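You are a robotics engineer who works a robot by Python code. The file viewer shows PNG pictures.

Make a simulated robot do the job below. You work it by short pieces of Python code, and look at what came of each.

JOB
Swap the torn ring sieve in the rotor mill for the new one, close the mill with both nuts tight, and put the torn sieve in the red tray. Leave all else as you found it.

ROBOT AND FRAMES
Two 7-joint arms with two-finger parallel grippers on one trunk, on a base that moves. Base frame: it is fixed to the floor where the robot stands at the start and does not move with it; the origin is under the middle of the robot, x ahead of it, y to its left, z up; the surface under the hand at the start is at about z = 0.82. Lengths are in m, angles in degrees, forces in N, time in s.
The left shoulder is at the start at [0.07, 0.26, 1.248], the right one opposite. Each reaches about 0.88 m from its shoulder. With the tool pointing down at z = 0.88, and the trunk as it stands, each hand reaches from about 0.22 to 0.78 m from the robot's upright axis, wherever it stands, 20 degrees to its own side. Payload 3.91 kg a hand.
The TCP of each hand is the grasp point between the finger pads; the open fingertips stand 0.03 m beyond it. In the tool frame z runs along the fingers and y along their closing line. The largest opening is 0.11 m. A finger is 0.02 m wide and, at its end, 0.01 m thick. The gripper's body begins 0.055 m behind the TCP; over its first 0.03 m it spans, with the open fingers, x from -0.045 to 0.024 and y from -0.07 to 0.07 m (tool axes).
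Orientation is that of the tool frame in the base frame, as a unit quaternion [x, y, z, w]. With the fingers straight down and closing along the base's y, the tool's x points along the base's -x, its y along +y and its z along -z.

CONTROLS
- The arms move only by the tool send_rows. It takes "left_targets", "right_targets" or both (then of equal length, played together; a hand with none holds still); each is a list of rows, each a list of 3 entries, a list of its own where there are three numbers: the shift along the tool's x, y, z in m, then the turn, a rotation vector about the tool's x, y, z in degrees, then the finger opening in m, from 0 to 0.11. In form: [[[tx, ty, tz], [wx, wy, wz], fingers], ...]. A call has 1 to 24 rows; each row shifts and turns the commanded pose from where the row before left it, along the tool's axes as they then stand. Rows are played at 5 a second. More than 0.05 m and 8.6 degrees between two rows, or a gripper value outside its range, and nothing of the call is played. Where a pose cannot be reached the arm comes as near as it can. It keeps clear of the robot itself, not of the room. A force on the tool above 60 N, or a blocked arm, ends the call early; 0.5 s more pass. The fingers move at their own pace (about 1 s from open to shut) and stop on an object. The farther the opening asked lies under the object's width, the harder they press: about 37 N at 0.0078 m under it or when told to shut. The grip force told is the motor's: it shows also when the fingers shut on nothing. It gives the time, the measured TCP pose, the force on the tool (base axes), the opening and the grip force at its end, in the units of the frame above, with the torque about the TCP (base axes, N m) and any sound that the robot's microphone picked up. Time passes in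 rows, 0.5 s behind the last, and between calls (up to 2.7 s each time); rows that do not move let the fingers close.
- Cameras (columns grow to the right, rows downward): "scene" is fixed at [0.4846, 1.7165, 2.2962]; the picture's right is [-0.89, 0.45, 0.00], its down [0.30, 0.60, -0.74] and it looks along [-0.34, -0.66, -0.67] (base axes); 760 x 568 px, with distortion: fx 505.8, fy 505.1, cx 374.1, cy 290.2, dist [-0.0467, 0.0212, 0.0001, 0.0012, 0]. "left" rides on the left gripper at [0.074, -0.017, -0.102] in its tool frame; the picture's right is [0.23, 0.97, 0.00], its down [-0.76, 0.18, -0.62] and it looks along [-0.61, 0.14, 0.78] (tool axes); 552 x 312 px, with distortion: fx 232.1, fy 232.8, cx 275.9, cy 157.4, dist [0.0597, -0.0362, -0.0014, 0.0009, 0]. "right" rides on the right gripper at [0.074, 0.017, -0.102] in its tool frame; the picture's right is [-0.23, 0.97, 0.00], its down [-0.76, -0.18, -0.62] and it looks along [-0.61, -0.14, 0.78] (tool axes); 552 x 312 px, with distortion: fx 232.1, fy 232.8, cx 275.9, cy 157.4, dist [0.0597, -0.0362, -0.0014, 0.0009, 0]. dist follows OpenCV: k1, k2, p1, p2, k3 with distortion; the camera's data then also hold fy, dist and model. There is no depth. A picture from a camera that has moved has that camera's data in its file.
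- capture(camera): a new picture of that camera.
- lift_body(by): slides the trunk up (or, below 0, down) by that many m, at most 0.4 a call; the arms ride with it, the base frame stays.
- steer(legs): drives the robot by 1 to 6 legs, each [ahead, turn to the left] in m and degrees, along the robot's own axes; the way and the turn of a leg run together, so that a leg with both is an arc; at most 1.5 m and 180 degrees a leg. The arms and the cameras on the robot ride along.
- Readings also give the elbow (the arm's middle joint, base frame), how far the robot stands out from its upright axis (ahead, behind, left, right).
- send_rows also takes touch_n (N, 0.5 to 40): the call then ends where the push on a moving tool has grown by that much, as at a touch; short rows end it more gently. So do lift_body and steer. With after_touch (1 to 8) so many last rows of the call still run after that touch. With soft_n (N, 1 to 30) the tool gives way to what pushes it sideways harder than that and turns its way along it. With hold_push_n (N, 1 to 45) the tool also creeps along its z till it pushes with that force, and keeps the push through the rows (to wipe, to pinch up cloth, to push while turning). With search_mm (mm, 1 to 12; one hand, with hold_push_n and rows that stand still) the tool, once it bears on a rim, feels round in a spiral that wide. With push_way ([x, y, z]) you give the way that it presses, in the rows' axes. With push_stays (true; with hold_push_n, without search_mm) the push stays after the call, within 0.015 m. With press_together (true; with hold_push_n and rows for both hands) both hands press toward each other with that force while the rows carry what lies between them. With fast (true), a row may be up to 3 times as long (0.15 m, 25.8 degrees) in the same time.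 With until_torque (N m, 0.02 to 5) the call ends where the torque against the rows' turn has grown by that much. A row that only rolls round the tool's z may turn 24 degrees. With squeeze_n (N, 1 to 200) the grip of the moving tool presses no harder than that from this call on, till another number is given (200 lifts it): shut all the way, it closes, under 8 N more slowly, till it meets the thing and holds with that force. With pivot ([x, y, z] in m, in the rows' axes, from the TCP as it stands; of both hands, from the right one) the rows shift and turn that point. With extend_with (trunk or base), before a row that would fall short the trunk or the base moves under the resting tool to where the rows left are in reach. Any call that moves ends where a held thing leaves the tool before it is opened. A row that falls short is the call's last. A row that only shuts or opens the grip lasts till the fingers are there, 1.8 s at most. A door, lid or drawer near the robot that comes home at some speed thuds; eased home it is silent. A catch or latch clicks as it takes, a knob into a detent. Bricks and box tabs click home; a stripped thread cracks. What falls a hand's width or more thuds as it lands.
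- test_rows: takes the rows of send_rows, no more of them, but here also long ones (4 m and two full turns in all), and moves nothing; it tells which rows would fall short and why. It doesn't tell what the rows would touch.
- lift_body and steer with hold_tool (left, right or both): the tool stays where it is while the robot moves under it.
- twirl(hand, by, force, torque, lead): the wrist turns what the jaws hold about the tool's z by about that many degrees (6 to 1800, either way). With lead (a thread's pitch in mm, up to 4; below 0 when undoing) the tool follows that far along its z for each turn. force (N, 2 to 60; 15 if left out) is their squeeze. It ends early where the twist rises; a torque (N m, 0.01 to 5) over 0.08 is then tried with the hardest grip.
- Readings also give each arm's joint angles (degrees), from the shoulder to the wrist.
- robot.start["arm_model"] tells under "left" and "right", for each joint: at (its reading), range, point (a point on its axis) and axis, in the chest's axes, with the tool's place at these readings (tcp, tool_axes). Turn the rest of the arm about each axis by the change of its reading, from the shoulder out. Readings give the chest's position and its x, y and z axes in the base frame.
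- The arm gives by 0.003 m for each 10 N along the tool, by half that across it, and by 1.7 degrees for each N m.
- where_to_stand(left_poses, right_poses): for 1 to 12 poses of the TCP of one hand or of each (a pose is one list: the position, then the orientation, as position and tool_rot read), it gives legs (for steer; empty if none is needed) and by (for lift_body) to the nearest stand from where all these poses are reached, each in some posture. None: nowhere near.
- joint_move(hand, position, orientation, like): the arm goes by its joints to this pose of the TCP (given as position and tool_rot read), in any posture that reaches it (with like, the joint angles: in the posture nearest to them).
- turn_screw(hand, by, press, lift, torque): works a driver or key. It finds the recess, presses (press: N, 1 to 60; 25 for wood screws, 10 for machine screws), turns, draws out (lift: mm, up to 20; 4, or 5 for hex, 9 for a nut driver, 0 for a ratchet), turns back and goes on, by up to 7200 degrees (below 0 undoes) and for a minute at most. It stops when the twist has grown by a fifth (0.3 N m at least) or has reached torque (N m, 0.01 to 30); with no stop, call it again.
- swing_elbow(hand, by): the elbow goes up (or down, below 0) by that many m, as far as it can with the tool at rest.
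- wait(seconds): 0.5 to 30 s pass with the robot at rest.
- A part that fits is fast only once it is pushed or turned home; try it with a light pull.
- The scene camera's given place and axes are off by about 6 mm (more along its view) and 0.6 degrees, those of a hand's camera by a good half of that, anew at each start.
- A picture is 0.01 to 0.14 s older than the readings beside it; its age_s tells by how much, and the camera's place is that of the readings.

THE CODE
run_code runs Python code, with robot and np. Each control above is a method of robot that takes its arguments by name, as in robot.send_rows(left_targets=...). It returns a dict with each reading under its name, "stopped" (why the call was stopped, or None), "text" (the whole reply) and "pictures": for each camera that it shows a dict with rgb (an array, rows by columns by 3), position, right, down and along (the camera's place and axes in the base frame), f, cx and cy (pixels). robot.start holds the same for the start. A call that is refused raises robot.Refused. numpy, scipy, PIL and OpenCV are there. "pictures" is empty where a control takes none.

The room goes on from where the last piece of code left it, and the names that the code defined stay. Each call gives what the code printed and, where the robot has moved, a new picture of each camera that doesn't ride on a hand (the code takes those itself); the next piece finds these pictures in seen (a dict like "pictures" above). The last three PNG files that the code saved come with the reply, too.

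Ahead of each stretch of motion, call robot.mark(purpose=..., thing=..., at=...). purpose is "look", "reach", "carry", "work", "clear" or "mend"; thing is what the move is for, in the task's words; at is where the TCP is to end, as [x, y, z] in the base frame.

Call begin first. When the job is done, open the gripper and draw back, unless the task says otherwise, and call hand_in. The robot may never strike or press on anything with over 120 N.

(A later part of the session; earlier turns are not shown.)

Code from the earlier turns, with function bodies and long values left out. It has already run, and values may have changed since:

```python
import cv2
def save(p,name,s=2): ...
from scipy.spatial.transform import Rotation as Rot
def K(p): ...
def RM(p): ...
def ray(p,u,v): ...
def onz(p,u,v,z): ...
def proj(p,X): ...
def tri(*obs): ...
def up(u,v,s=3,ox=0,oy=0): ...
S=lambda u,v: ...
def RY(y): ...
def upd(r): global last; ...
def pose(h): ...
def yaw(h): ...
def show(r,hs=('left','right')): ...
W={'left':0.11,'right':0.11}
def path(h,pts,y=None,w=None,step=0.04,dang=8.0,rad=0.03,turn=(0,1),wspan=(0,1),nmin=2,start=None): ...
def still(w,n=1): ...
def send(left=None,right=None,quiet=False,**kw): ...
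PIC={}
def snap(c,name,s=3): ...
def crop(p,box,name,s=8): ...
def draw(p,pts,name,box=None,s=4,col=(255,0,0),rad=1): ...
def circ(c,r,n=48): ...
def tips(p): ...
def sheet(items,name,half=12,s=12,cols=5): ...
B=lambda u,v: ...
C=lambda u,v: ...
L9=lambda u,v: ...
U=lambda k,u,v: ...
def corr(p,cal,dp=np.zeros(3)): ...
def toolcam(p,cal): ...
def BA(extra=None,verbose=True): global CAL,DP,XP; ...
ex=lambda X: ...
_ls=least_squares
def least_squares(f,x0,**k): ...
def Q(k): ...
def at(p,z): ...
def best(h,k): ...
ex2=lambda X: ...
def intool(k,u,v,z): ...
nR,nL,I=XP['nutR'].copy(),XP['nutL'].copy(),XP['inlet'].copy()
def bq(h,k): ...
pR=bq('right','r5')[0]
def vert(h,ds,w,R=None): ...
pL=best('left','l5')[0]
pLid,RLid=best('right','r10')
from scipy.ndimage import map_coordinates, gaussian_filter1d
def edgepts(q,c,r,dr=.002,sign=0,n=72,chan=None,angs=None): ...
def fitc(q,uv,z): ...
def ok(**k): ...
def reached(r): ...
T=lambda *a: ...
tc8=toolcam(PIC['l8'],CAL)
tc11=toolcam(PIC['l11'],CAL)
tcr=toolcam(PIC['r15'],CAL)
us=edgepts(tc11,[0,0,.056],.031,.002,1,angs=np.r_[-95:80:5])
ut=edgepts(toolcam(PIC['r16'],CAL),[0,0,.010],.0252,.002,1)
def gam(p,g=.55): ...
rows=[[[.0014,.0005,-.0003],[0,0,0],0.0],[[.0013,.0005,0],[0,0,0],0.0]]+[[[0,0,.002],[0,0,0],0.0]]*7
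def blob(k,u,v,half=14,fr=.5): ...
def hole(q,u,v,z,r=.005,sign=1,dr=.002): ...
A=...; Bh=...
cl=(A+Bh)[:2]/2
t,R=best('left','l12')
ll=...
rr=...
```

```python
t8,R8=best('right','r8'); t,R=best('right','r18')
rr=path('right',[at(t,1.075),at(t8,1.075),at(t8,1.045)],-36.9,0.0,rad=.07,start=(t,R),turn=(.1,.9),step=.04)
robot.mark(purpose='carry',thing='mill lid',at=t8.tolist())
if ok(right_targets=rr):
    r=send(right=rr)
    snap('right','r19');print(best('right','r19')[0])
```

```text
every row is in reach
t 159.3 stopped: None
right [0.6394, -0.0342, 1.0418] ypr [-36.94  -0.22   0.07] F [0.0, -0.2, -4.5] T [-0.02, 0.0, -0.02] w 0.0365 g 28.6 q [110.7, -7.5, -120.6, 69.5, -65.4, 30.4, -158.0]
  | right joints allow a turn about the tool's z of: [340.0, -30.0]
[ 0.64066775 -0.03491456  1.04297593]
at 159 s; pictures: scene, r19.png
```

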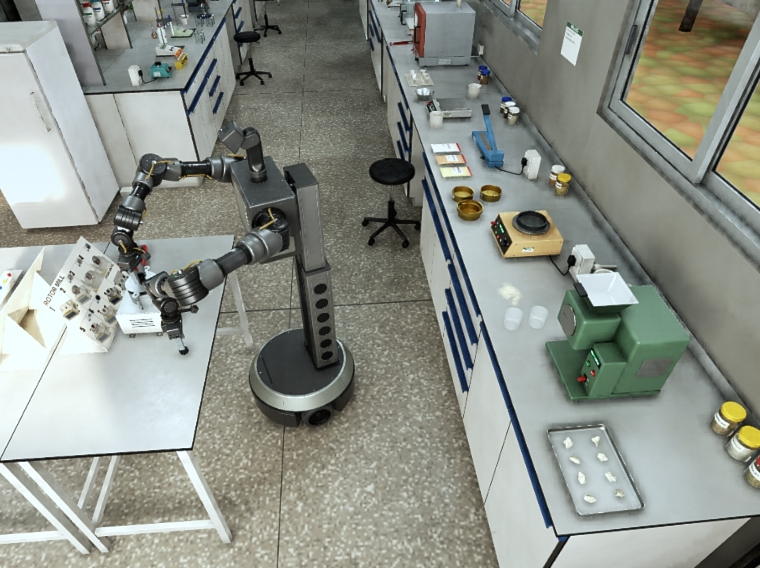

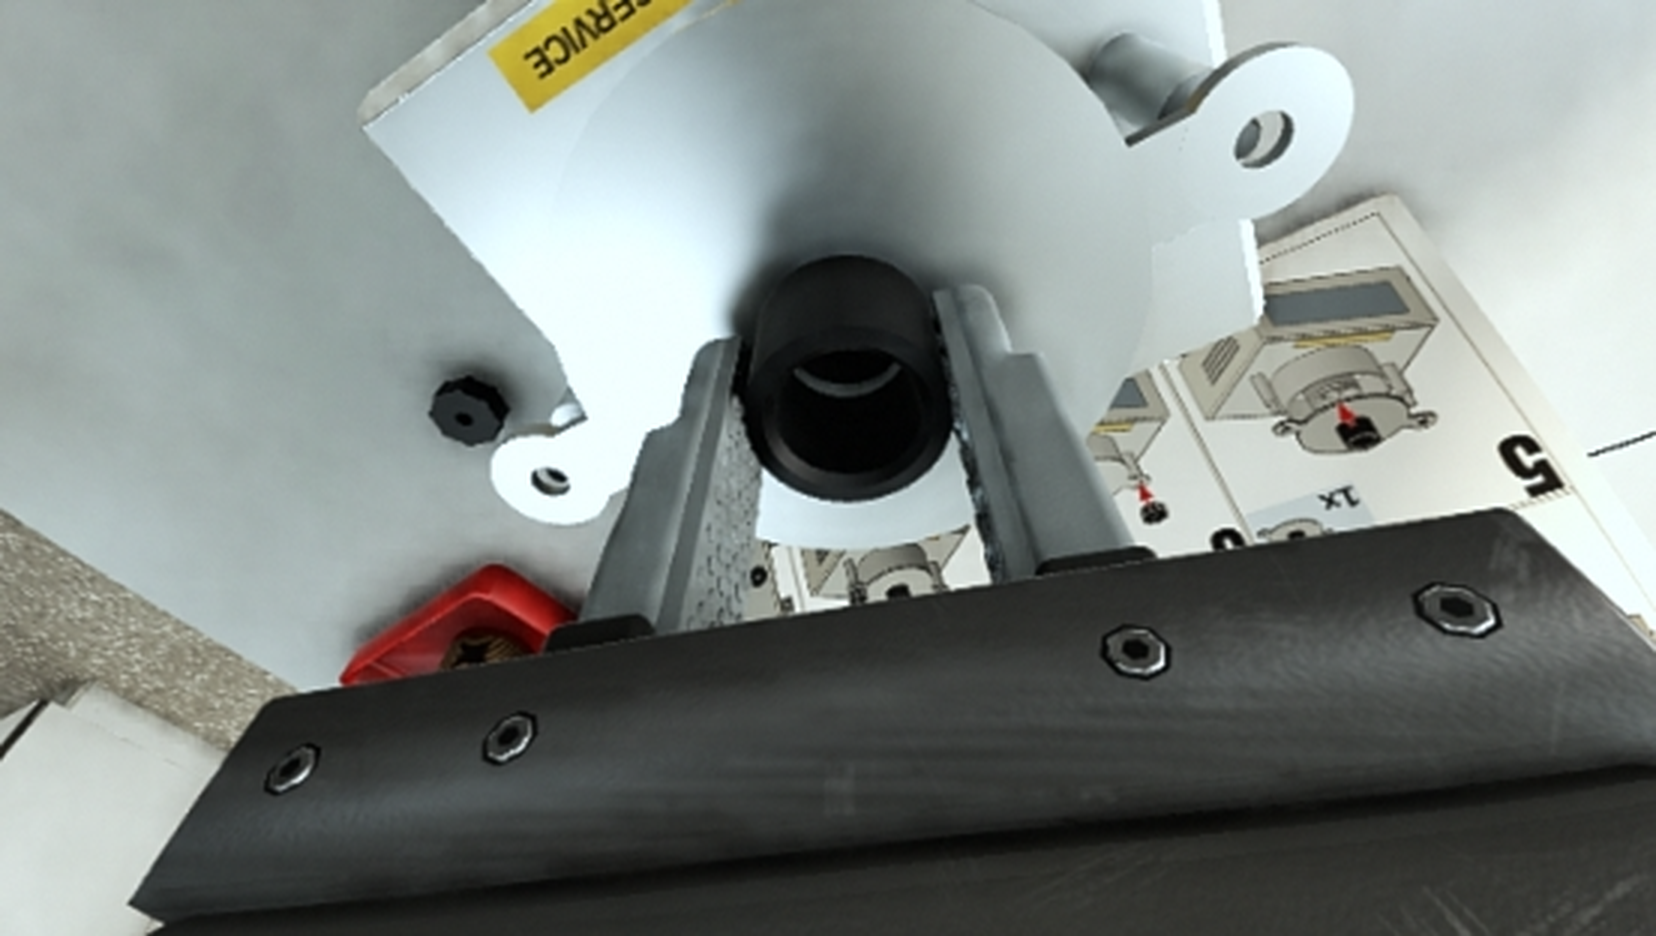

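```python
cp=np.array([XP[n] for n in ['cn','ci','f1','f2','7r','7l','7i','g1','g2','2x','6r','6l']]); c0=cp.mean(0); cn=np.linalg.svd(cp-c0)[2][2]
PL={'card':(c0,cn),'top':(np.array([0,0,.933]),np.array([0,0,1.])),'nut':(np.array([0,0,.843]),np.array([0,0,1.]))}
def onpl(q,uv,pl):
    x=cv2.undistortPointsIter(np.array(uv,float).reshape(-1,1,2),K(q),np.array(q['dist'],float),None,None,(3,100,1e-9))[:,0]
    d=np.c_[x,np.ones(len(x))]@RM(q); o=q['position']; return o+d*(((pl[0]-o)@pl[1])/(d@pl[1]))[:,None]
def moved(q,x):
    p=dict(q); p['position']=q['position']+x[:3]; p['right'],p['down'],p['along']=Rot.from_rotvec(x[3:]).apply(RM(q)); return p
def register(qa,qb,feats,h=7):
    ga,gb=[cv2.GaussianBlur(q['rgb'].astype(np.float32)[:,:,2],(0,0),.8) for q in (qa,qb)]; Xs=[];us=[]
    for u,v,pl in feats:
        u,v=up(u,v); g=np.array([(u+i,v+j) for i in range(-h,h+1) for j in range(-h,h+1)])
        X=onpl(qa,g,PL[pl]); a=map_coordinates(ga,g.T[::-1],order=1); a=(a-a.mean())/a.std(); ub=proj(qb,X)
        def f(d):
            b=map_coordinates(gb.astype(float),(ub+d).T[::-1],order=1); return (b-b.mean())/(b.std()+1e-6)-a
        d0=min([(i,j) for i in range(-4,5) for j in range(-4,5)],key=lambda d:(f(np.array(d))**2).sum())
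        s=_ls(f,np.array(d0,float)+.01); m=len(g)//2; Xs.append(X[m]); us.append(ub[m]+s.x)
    Xs,us=np.array(Xs),np.array(us)
    s=_ls(lambda x:np.r_[(proj(moved(qb,x),Xs)-us).ravel()/.15,x[:3]/.002,x[3:]/np.radians(.4)],np.zeros(6),method='lm')
    print('reg',(s.x[:3]*1e3).round(2),np.degrees(s.x[3:]).round(2),'res',(np.abs(s.fun[:-6]).reshape(-1,2).max(1)*.15).round(2))
    return moved(qb,s.x),s.x
F8=[(505,120,'top'),(460,62,'top'),(520,65,'top'),(565,40,'top'),(325,135,'top'),(445,440,'nut'),(1580,500,'card'),(1395,462,'card'),(1320,456,'card'),(1468,452,'card'),(1445,335,'card'),(1435,295,'card'),(1235,445,'card'),(1380,365,'card'),(1165,420,'card'),(485,598,'nut')]
q8=Q('r8'); q19,x=register(q8,Q('r19'),F8)
# holes in the tool frame, scale fixed by their spacing
def holes(q,a,b,z0):
    A,Bh=hole(q,*a,z0,.0046),hole(q,*b,z0,.0046); return np.r_[A[:2],z0],np.r_[Bh[:2],z0]
q8b=dict(q8); q8b['rgb']=PIC['r10']['rgb']; A0,B0=holes(q8b,(1269,133),(547,482),.988); print(A0,B0,np.linalg.norm(A0-B0))
print('studs r8',[(onz(q8,*up(1315,165),z).round(4),onz(q8,*up(531,525),z).round(4)) for z in (1.002,1.003)])
q19b=dict(q19); q19b['rgb']=PIC['r18']['rgb']
for z in (1.008,1.009,1.010,1.011):
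    A,Bh=holes(q19b,(1264,140),(550,481),z); print(z,((A-A0)[:2]*1e3).round(1),((Bh-B0)[:2]*1e3).round(1),np.linalg.norm(A-Bh).round(4))
sheet([(k,*up(*uv),'') for uv in ((1264,140),(550,481)) for k in ('r8','r18','r19')],'a.png',half=25,s=9,cols=3)
```

```text
reg [-0.96  0.13 -1.06] [-0.08 -0.32  0.05] res [0.07 0.1  0.05 0.06 0.29 0.23 0.24 0.23 0.19 0.26 0.16 0.2  0.12 0.62
 1.99 0.61]
[0.6707 0.039  0.988 ] [ 0.6097 -0.1119  0.988 ] 0.16276304863205282
studs r8 [(array([0.6723, 0.0387, 1.002 ]), array([ 0.6108, -0.1124,  1.002 ])), (array([0.6716, 0.0385, 1.003 ]), array([ 0.6107, -0.1114,  1.003 ]))]
1.008 [0.4 1.1] [-0.4  0.9] 0.1632
1.009 [-0.2  1. ] [-0.5  1.8] 0.1621
1.01 [-0.8  0.8] [-0.7  2.8] 0.1609
1.011 [-1.4  0.6] [-0.8  3.8] 0.1596
at 159 s; pictures: a.png
```

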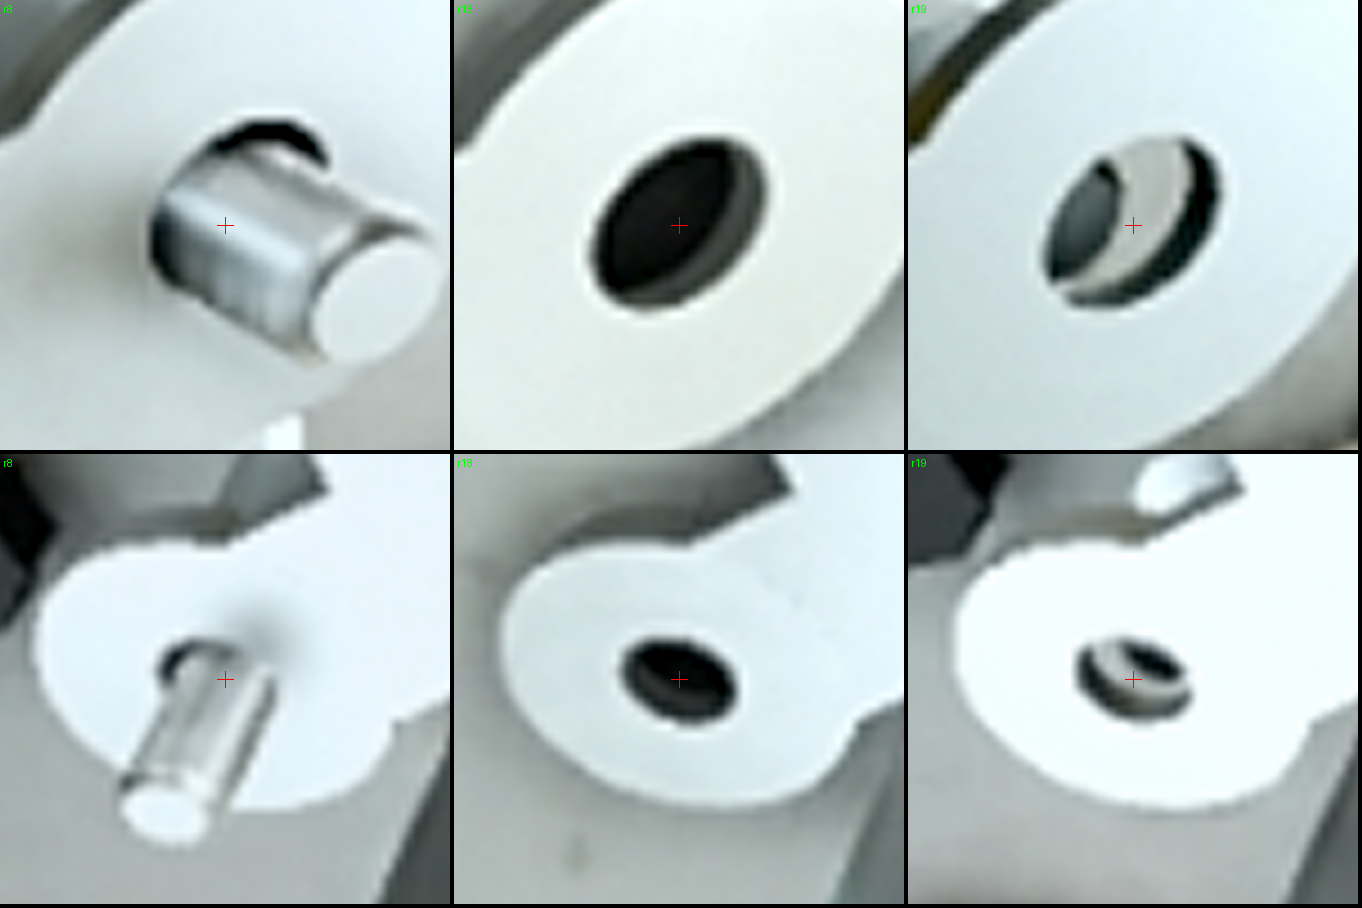

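```python
def rel(h,ds,w):
    R=pose(h)[1]; return [[R.inv().apply(d).tolist(),[0,0,0],w] for d in ds]
rows=rel('right',[[.0009,-.0013,0],[0,0,-.001],[0,0,-.002]]+[[0,0,-.003]]*8,0.0)
r=send(right=rows,touch_n=9)
snap('right','r20');print(best('right','r20')[0])
```

```text
t 162.2 stopped: stopped in row 11 (right hand): the force on the tool changed by as much as was asked; the commanded pose now lies on the row's line, as far along as the tool got
right [0.6414, -0.0359, 1.0223] ypr [-36.94  -0.22   0.07] F [-0.5, -0.2, -2.3] T [0.03, 0.1, -0.01] w 0.0365 g 28.5 q [108.5, -7.6, -121.6, 68.9, -64.0, 28.8, -158.0]
  | right joints allow a turn about the tool's z of: [340.0, -30.0]
  | stopped in row 11 (right hand): the force on the tool changed by as much as was asked; the commanded pose now lies on the row's line, as far along as the tool got
[ 0.64170775 -0.03613456  1.02275593]
at 162 s; pictures: scene, r20.png
```

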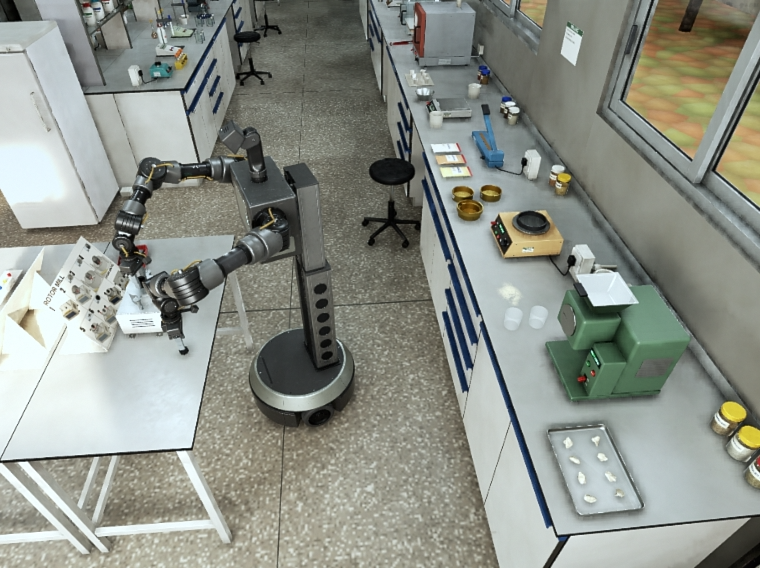

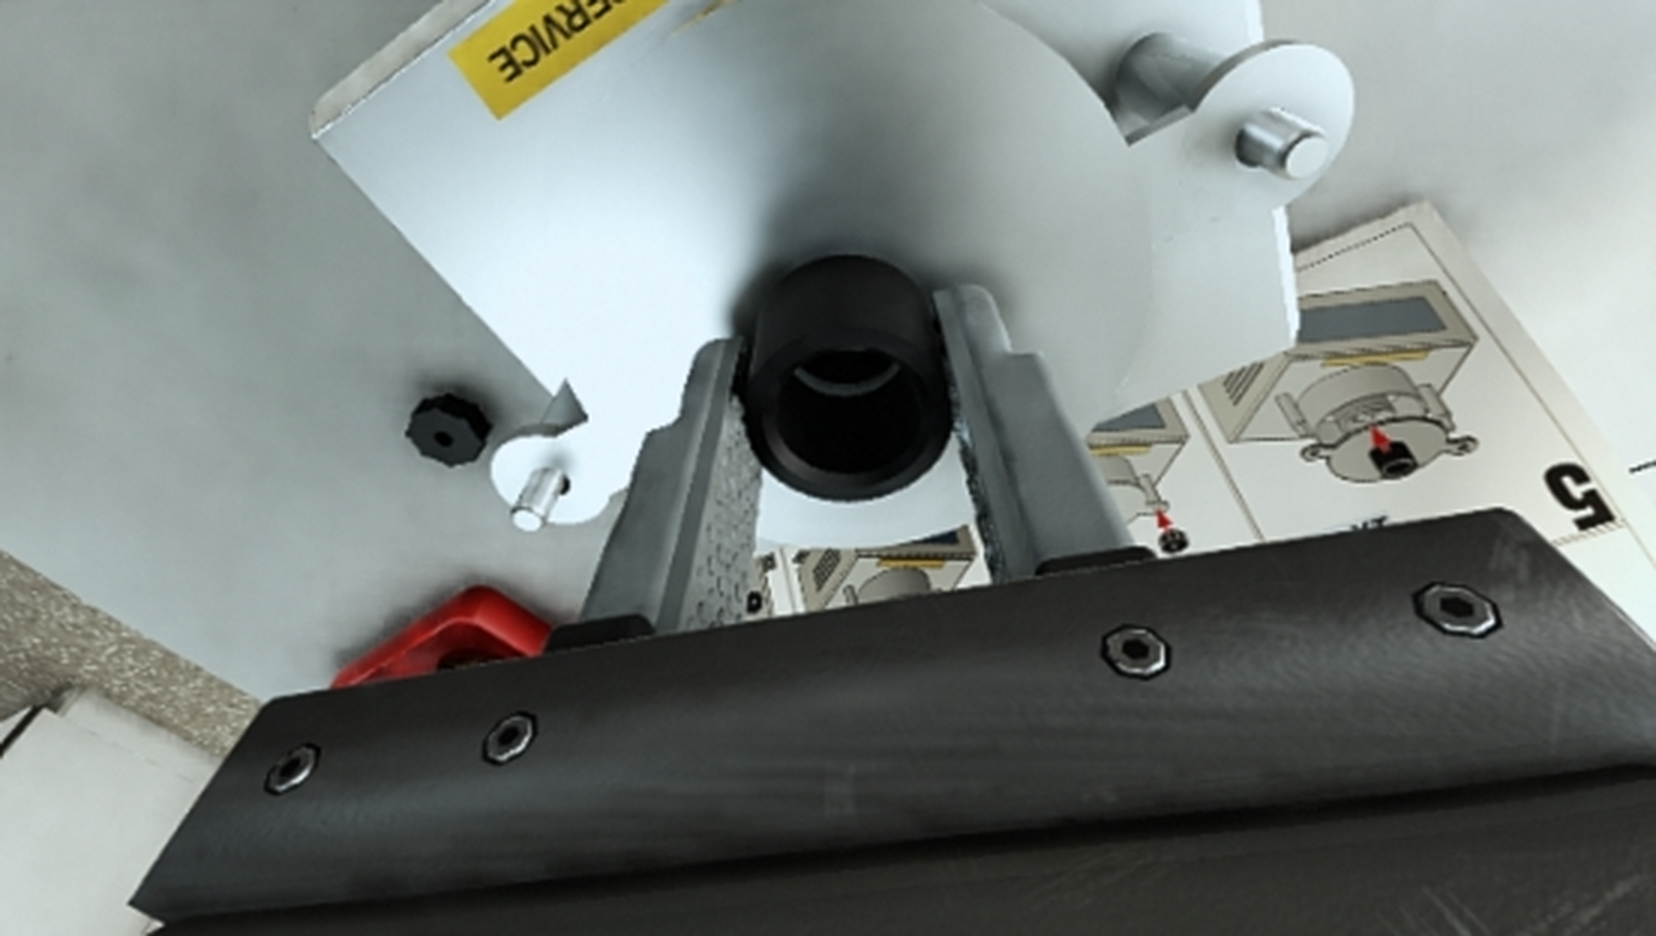

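```python
nl=T(('l13',821,316),('l5',819,399)); print(nl,onz(Q('l13'),*up(821,316),.8438))
nr=T(('r17',1266,455),('r6',803,156),('r19',464,418),('r20',442,438),('l12',91,79)); print(nr)
pl=onz(Q('l13'),*up(821,316),.8438); pr=nr[0]
t,R=best('right','r20'); W['right']=0.054
rr=still(0.054,2)+vert('right',[.008,.016],0.054)+path('right',[at(t,1.08),at(pr,1.05),at(pr,0.895)],-60,0.05,rad=.05,start=(t+[0,0,.024],R),turn=(.2,.8),wspan=(.3,1),step=.04)
ll=still(W['left'],4)+path('left',[at(pl,0.885),at(pl,0.8575)],-10,0.047,rad=.01,start=best('left','l13'),step=.012)+still(.047,1)+still(0.0,1)
robot.mark(purpose='reach',thing='left nut',at=[pl[0],pl[1],0.8575])
if np.linalg.norm(pl[:2]-pL[:2])<.005 and np.linalg.norm(pr[:2]-pR[:2])<.006 and ok(right_targets=rr) and ok(left_targets=ll):
    r=send(left=ll,right=rr,squeeze_n=22)
    snap('right','r21');snap('left','l14');print(best('right','r21')[0],best('left','l14')[0])
```

```text
(array([0.5693, 0.2399, 0.8431]), [0.0, 0.0]) [0.56898718 0.23992192 0.8438    ]
(array([ 0.5779, -0.26  ,  0.8432]), [0.0004, 0.0007, 0.0002, 0.0007, 0.0005])
every row is in reach
every row is in reach
t 166.2 stopped: None
left [0.5682, 0.2401, 0.8579] ypr [-9.98  0.01  0.11] F [-0.9, 0.1, 0.8] T [0.03, -0.03, 0.01] w 0.031 g 21.7 q [91.2, 33.1, -121.4, 101.0, -59.5, -4.6, 149.4]
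right [0.5788, -0.2604, 0.8939] ypr [-60.    -0.07  -0.36] F [0.1, 0.5, 0.2] T [-0.02, 0.03, 0.0] w 0.0506 g 0.0 q [97.5, 25.2, -125.0, 95.8, -58.0, 4.0, -143.5]
  | left joints allow a turn about the tool's z of: [330.0, -20.0]
  | right joints allow a turn about the tool's z of: [320.0, -30.0]
[ 0.57897611 -0.26106842  0.89366073] [0.56822668 0.23908958 0.85815272]
at 166 s; pictures: scene, r21.png, l14.png
```

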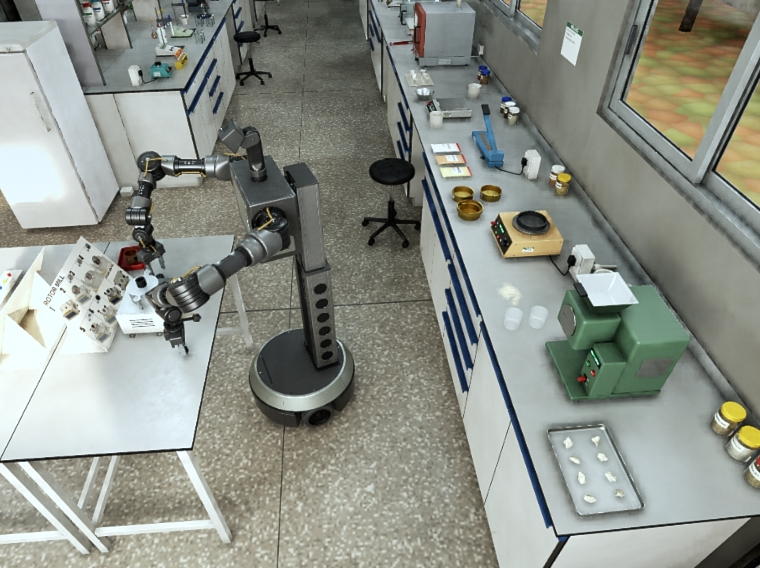

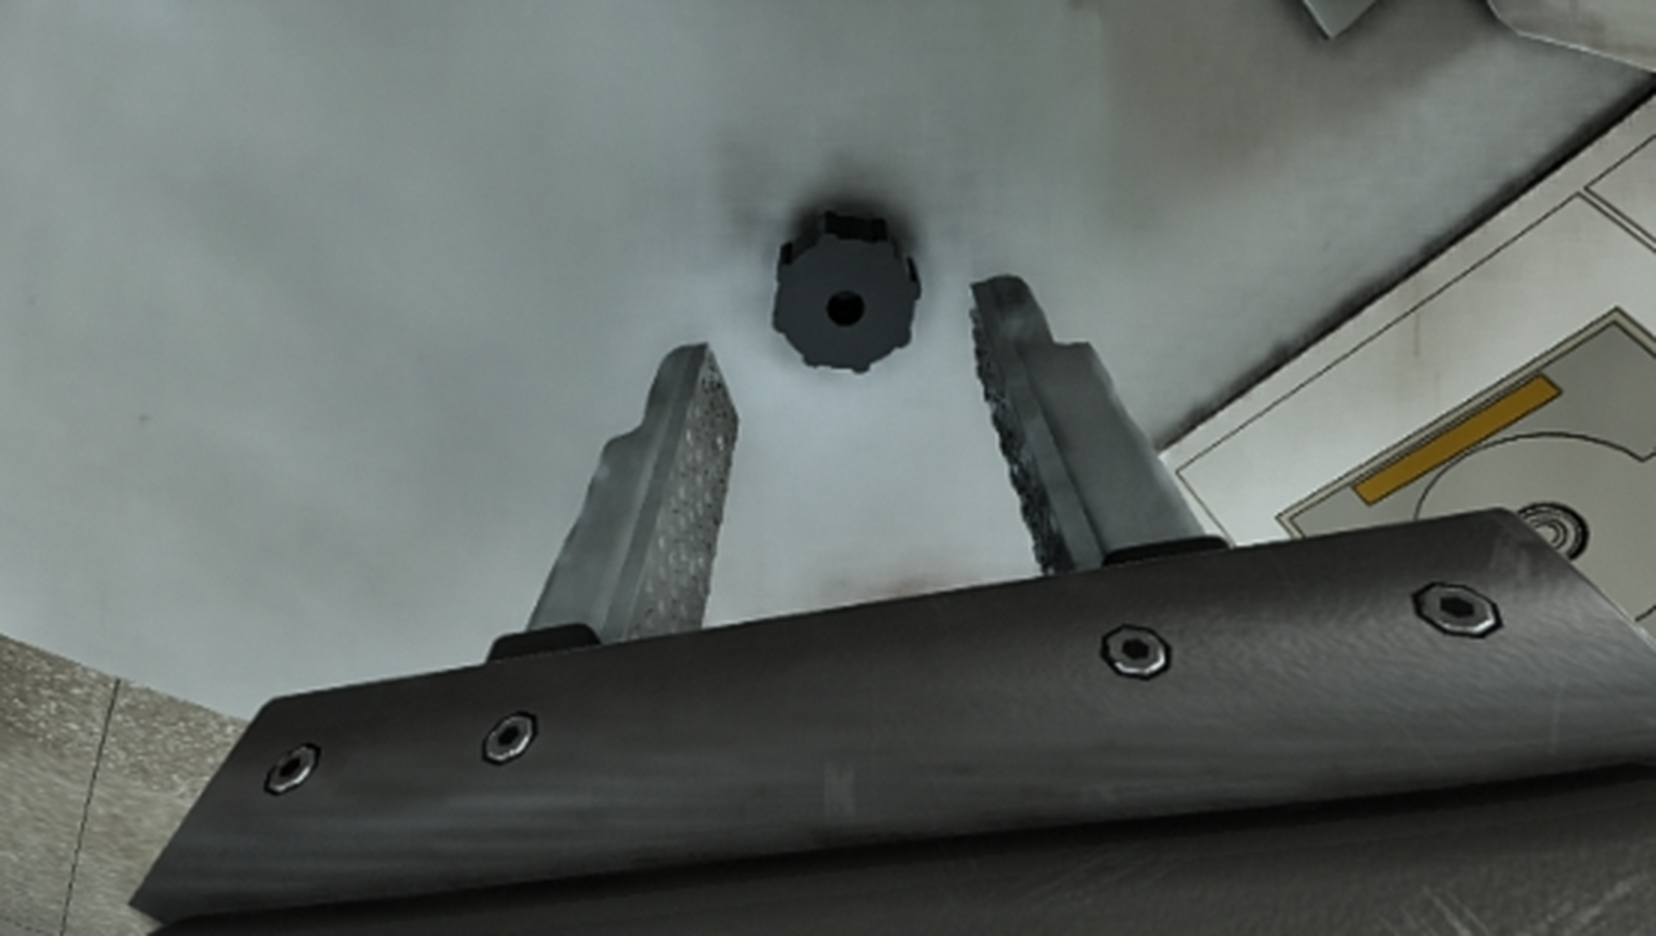

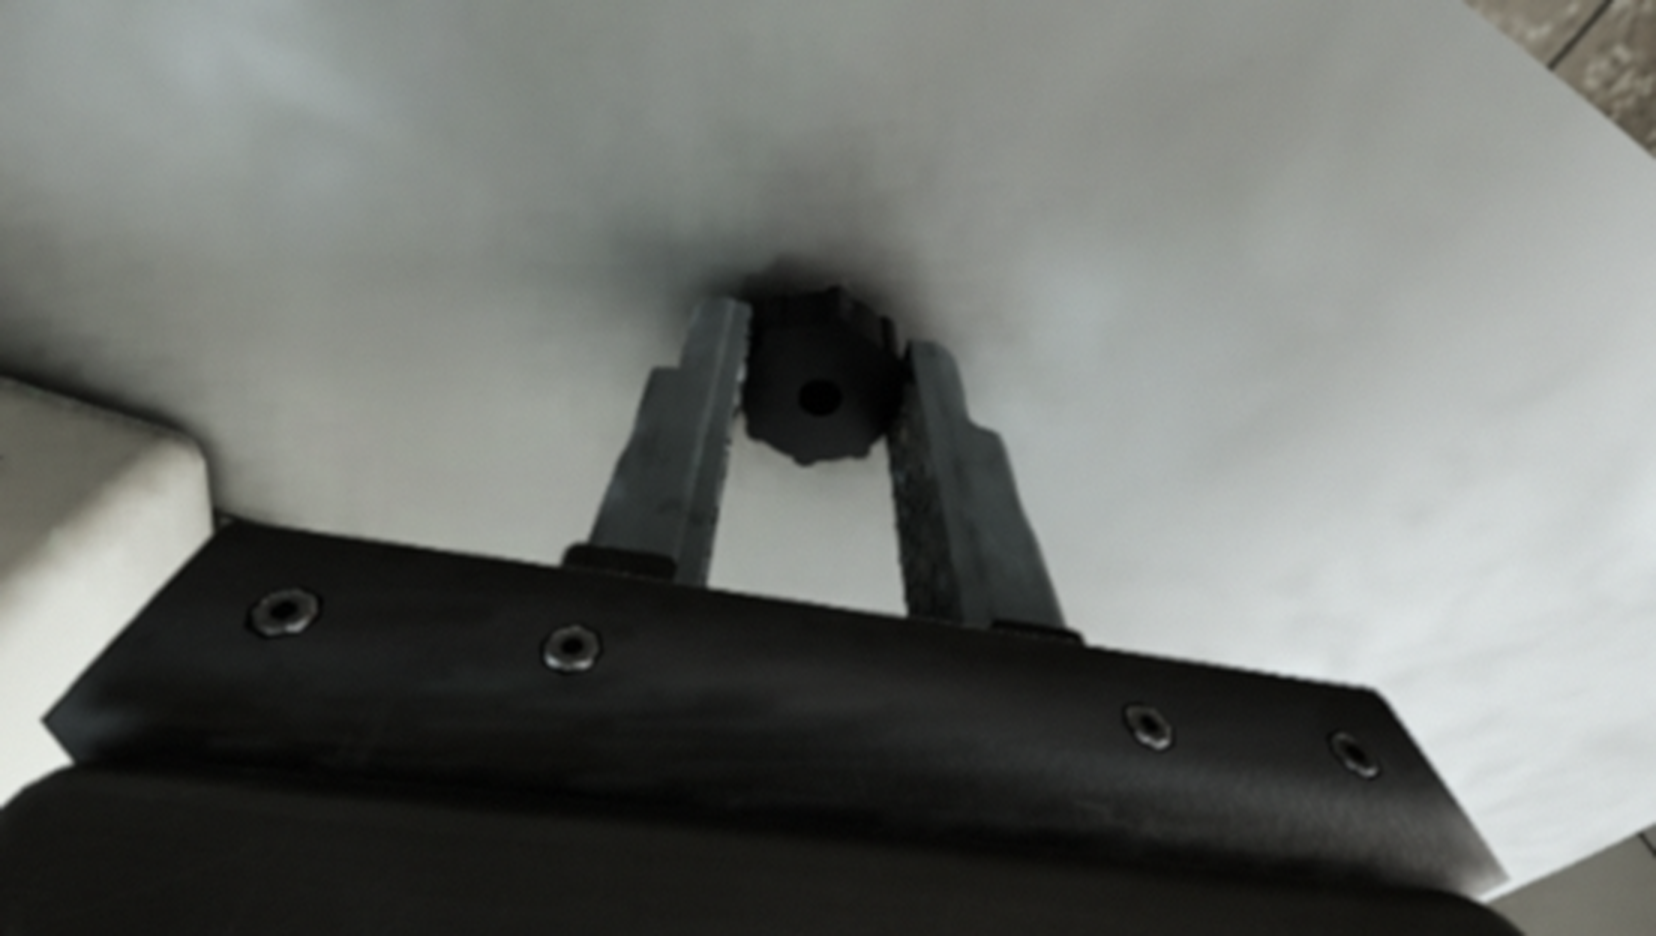

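```python
pr=onz(Q('r21'),*up(846,308),.8435); print(pr)
tgL=np.array([0.6717,0.0393]); t,R=best('left','l14')
ll=path('left',[at(t,1.07),at(tgL,1.07),at(tgL,1.044)],-8,0.0,rad=.07,start=(t,R),step=.04)
rr=path('right',[at(pr,0.88),at(pr,0.858)],-60,0.047,rad=.01,start=best('right','r21'),step=.012)+still(.047,1)+still(0.0,1)
robot.mark(purpose='carry',thing='left nut',at=[tgL[0],tgL[1],1.026])
if ok(right_targets=rr) and ok(left_targets=ll):
    r=send(left=ll,right=rr,squeeze_n=22)
    snap('right','r22');snap('left','l15');print(best('right','r22')[0],best('left','l15')[0])
```

```text
[ 0.57929043 -0.26093585  0.8435    ]
every row is in reach
every row is in reach
t 169.2 stopped: None
left [0.6715, 0.0427, 1.0462] ypr [-7.8  -0.25 -0.33] F [0.0, 0.1, -0.1] T [0.01, -0.02, -0.05] w 0.031 g 22.1 q [109.1, 1.3, -119.1, 69.3, -69.3, 27.6, 153.4]
right [0.5772, -0.2583, 0.8588] ypr [-59.85  -0.24   0.27] F [-0.4, 0.5, -0.7] T [0.01, 0.0, 0.0] w 0.0313 g 19.4 q [93.7, 24.6, -125.9, 93.3, -55.5, 1.3, -145.0]
  | left joints allow a turn about the tool's z of: [340.0, -20.0]
  | right joints allow a turn about the tool's z of: [320.0, -30.0]
[ 0.57840308 -0.25899217  0.85911956] [0.67143216 0.04220075 1.04591856]
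at 169 s; pictures: scene, r22.png, l15.png
```

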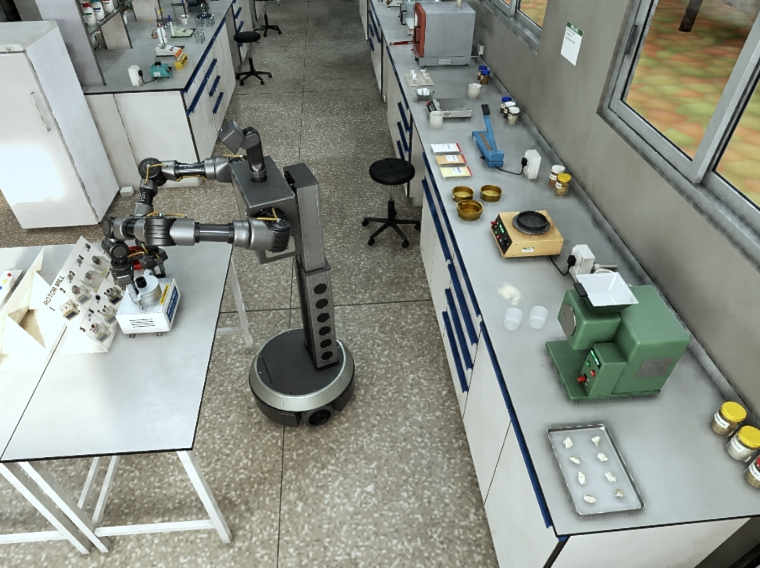

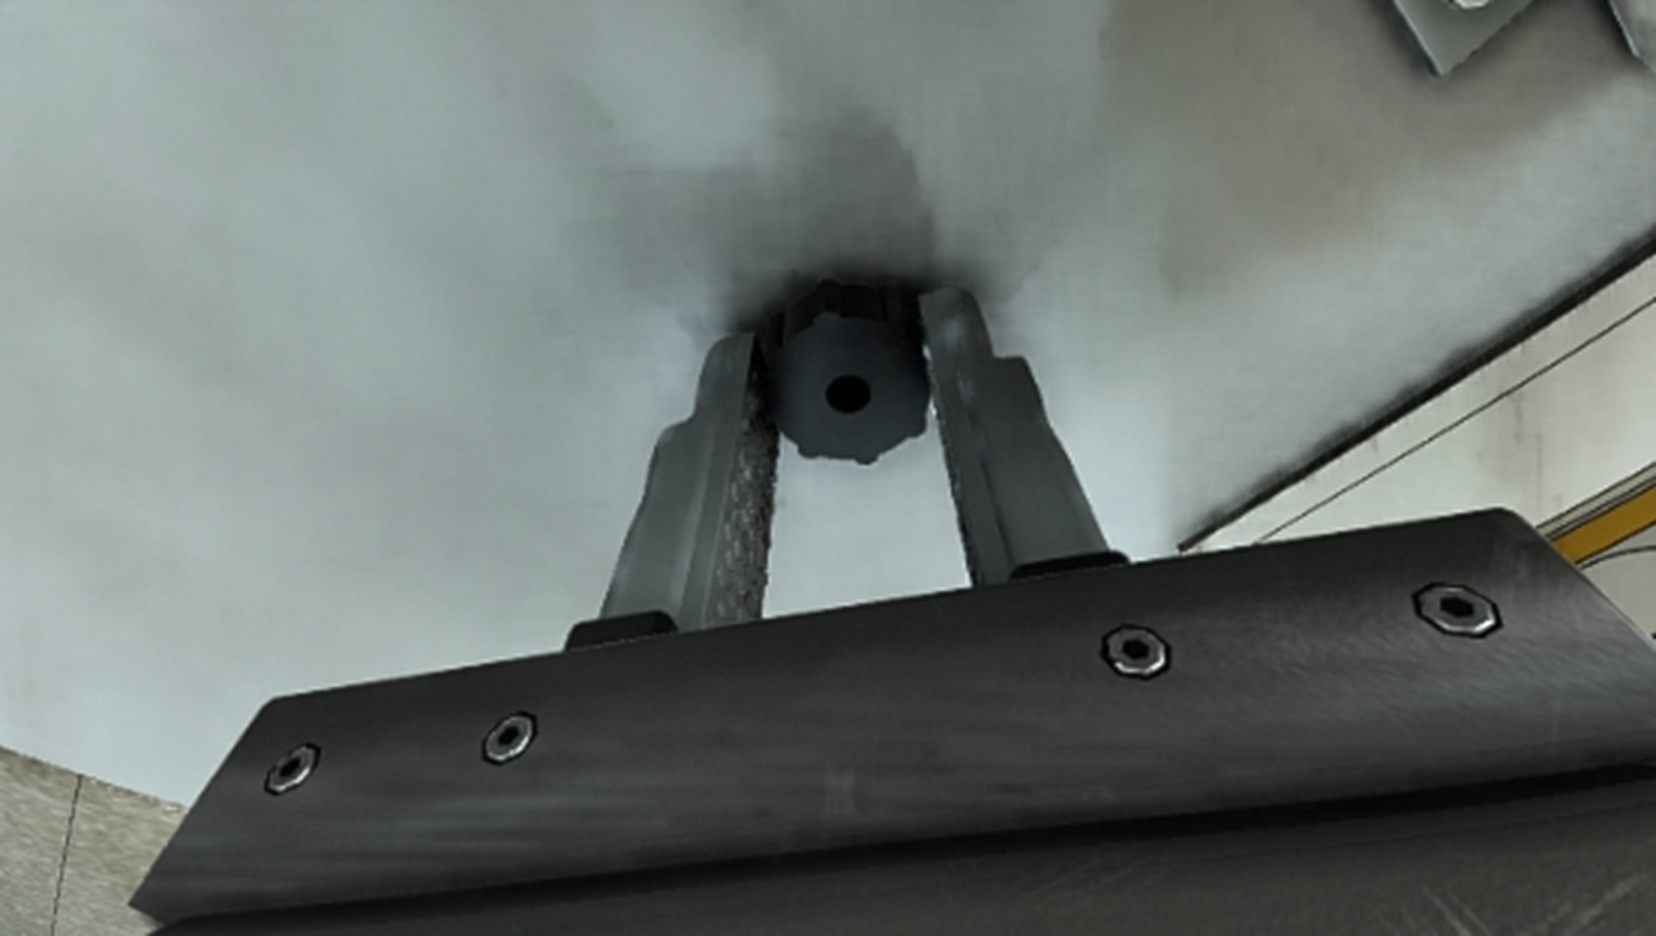

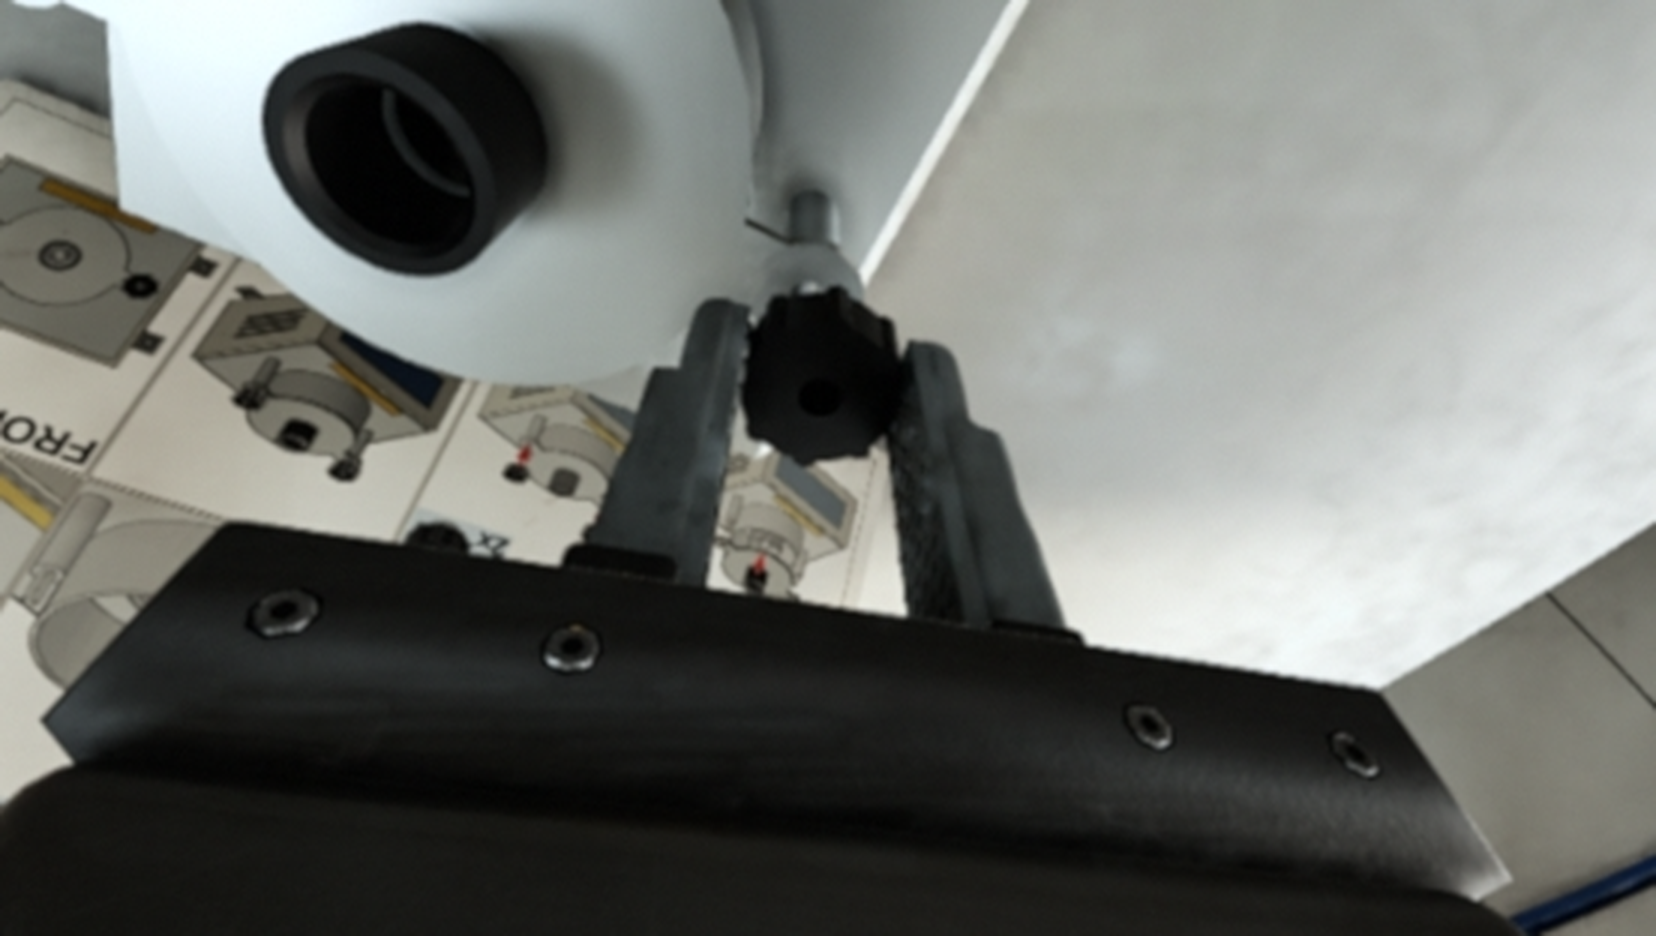

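```python
F4=[(97,262,'card'),(198,372,'card'),(146,320,'card'),(410,418,'card'),(462,442,'card'),(145,182,'card'),(75,97,'card'),(270,315,'card'),(190,515,'card'),(390,348,'card'),(45,200,'card'),(820,222,'top'),(30,680,'card')]
q4=Q('l4'); q15,x=register(q4,Q('l15'),F4)
def w_of(k,q,X):
    tc=toolcam(PIC[k],CAL); return q['position']+((np.array(X)-tc['position'])@RM(tc).T)@RM(q)
n4=intool('l4',*up(819,399),.0136); n15=intool('l15',*up(819,397),.0143); print(n4,n15)
a=w_of('l4',q4,n4+[0,0,.02]); b=w_of('l15',q15,n15+[0,0,.02]); b2=w_of('l15',Q('l15'),n15+[0,0,.02]); print(a,b,b2)
for z in (1.013,1.015,1.017): print(z,fitc(q15,edgepts(q15,at(I,1.015),.0185,.002,1,angs=np.r_[-170:20:6]),z),fitc(q4,edgepts(q4,at(I,1.015),.0185,.002,1,angs=np.r_[-120:20:6]),z))
draw(gam(q15,.7),np.vstack([circ(at(a,.988),.0046,24),circ(at(a,.988),.015),circ(at(a,.933),.008,24),circ(at(I,.988),.063,200)]),'a.png',(230,50,320,130),12)
```

```text
reg [ 1.22 -1.35  0.72] [0.18 0.06 0.  ] res [0.2  0.11 0.15 0.05 0.11 0.41 0.04 0.08 5.31 0.11 0.18 0.93 3.66]
[ 0.00045595 -0.00066587  0.0136    ] [ 0.00034037 -0.00028145  0.0143    ]
[0.67121755 0.03822342 0.99727111] [0.67225453 0.04082788 1.01227534] [0.67117961 0.04175349 1.01161956]
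1.013 (array([ 0.6421, -0.0403,  0.0181]), 0.14, 21) (array([ 0.6432, -0.0388,  0.0187]), 0.02, 9)
1.015 (array([ 0.6415, -0.0392,  0.0178]), 0.14, 21) (array([ 0.6426, -0.0379,  0.0184]), 0.02, 9)
1.017 (array([ 0.6408, -0.0381,  0.0175]), 0.14, 21) (array([ 0.6419, -0.037 ,  0.0181]), 0.02, 9)
at 169 s; pictures: a.png
```

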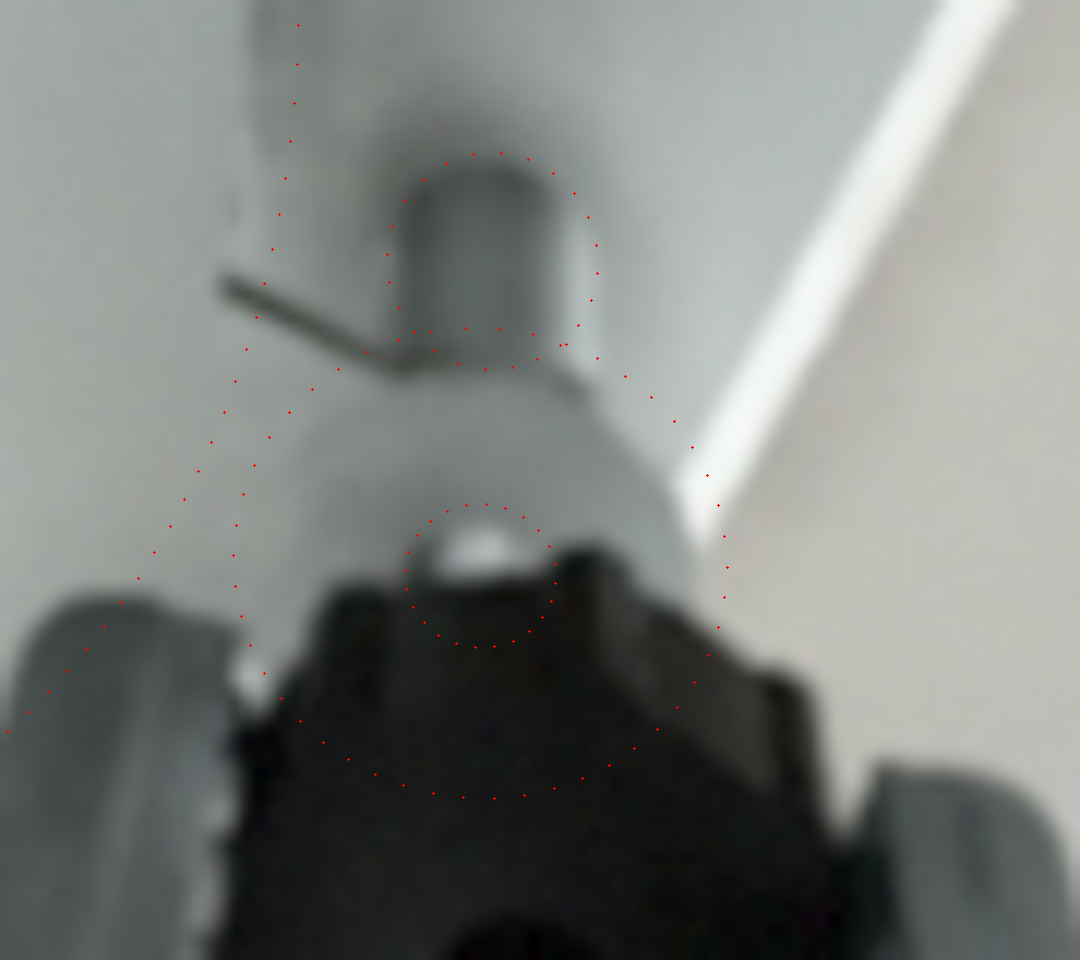

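```python
F4b=[f for i,f in enumerate(F4) if i not in (8,12)]
q15,x=register(q4,Q('l15'),F4b); b=w_of('l15',q15,n15+[0,0,.02]); d=(a-b)[:2]; print(d)
if np.linalg.norm(d-[-.0005,-.003])<.0015:
    rows=rel('left',[[d[0]*.6,d[1]*.6,-.002],[d[0]*.4,d[1]*.4,-.003]]+[[0,0,-.003]]*8,0.0)
    r=send(left=rows,touch_n=4)
    snap('left','l16');print(best('left','l16')[0])
```

```text
reg [ 3.17 -2.77  2.64] [0.36 0.53 0.11] res [0.18 0.12 0.05 0.14 0.19 0.29 0.16 0.11 0.21 0.15 0.23]
[-0.00185284 -0.00176822]
at 169 s; pictures: none, as the robot has not moved
```

```python
d=np.array([-.0002,-.0030])
rows=rel('left',[[d[0]*.6,d[1]*.6,-.002],[d[0]*.4,d[1]*.4,-.003]]+[[0,0,-.003]]*8,0.0)
r=send(left=rows,touch_n=4)
snap('left','l16');print(best('left','l16')[0])
```

```text
t 170.8 stopped: stopped in row 6 (left hand): the force on the tool changed by as much as was asked; the commanded pose now lies on the row's line, as far along as the tool got
left [0.6719, 0.0385, 1.0364] ypr [-7.8  -0.24 -0.21] F [-0.5, 0.6, 0.2] T [0.02, 0.04, -0.04] w 0.031 g 22.3 q [107.9, 0.8, -119.0, 68.6, -69.0, 26.8, 153.4]
  | left joints allow a turn about the tool's z of: [340.0, -20.0]
  | stopped in row 6 (left hand): the force on the tool changed by as much as was asked; the commanded pose now lies on the row's line, as far along as the tool got
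[0.67160044 0.03878272 1.03547226]
at 171 s; pictures: scene, l16.png
```

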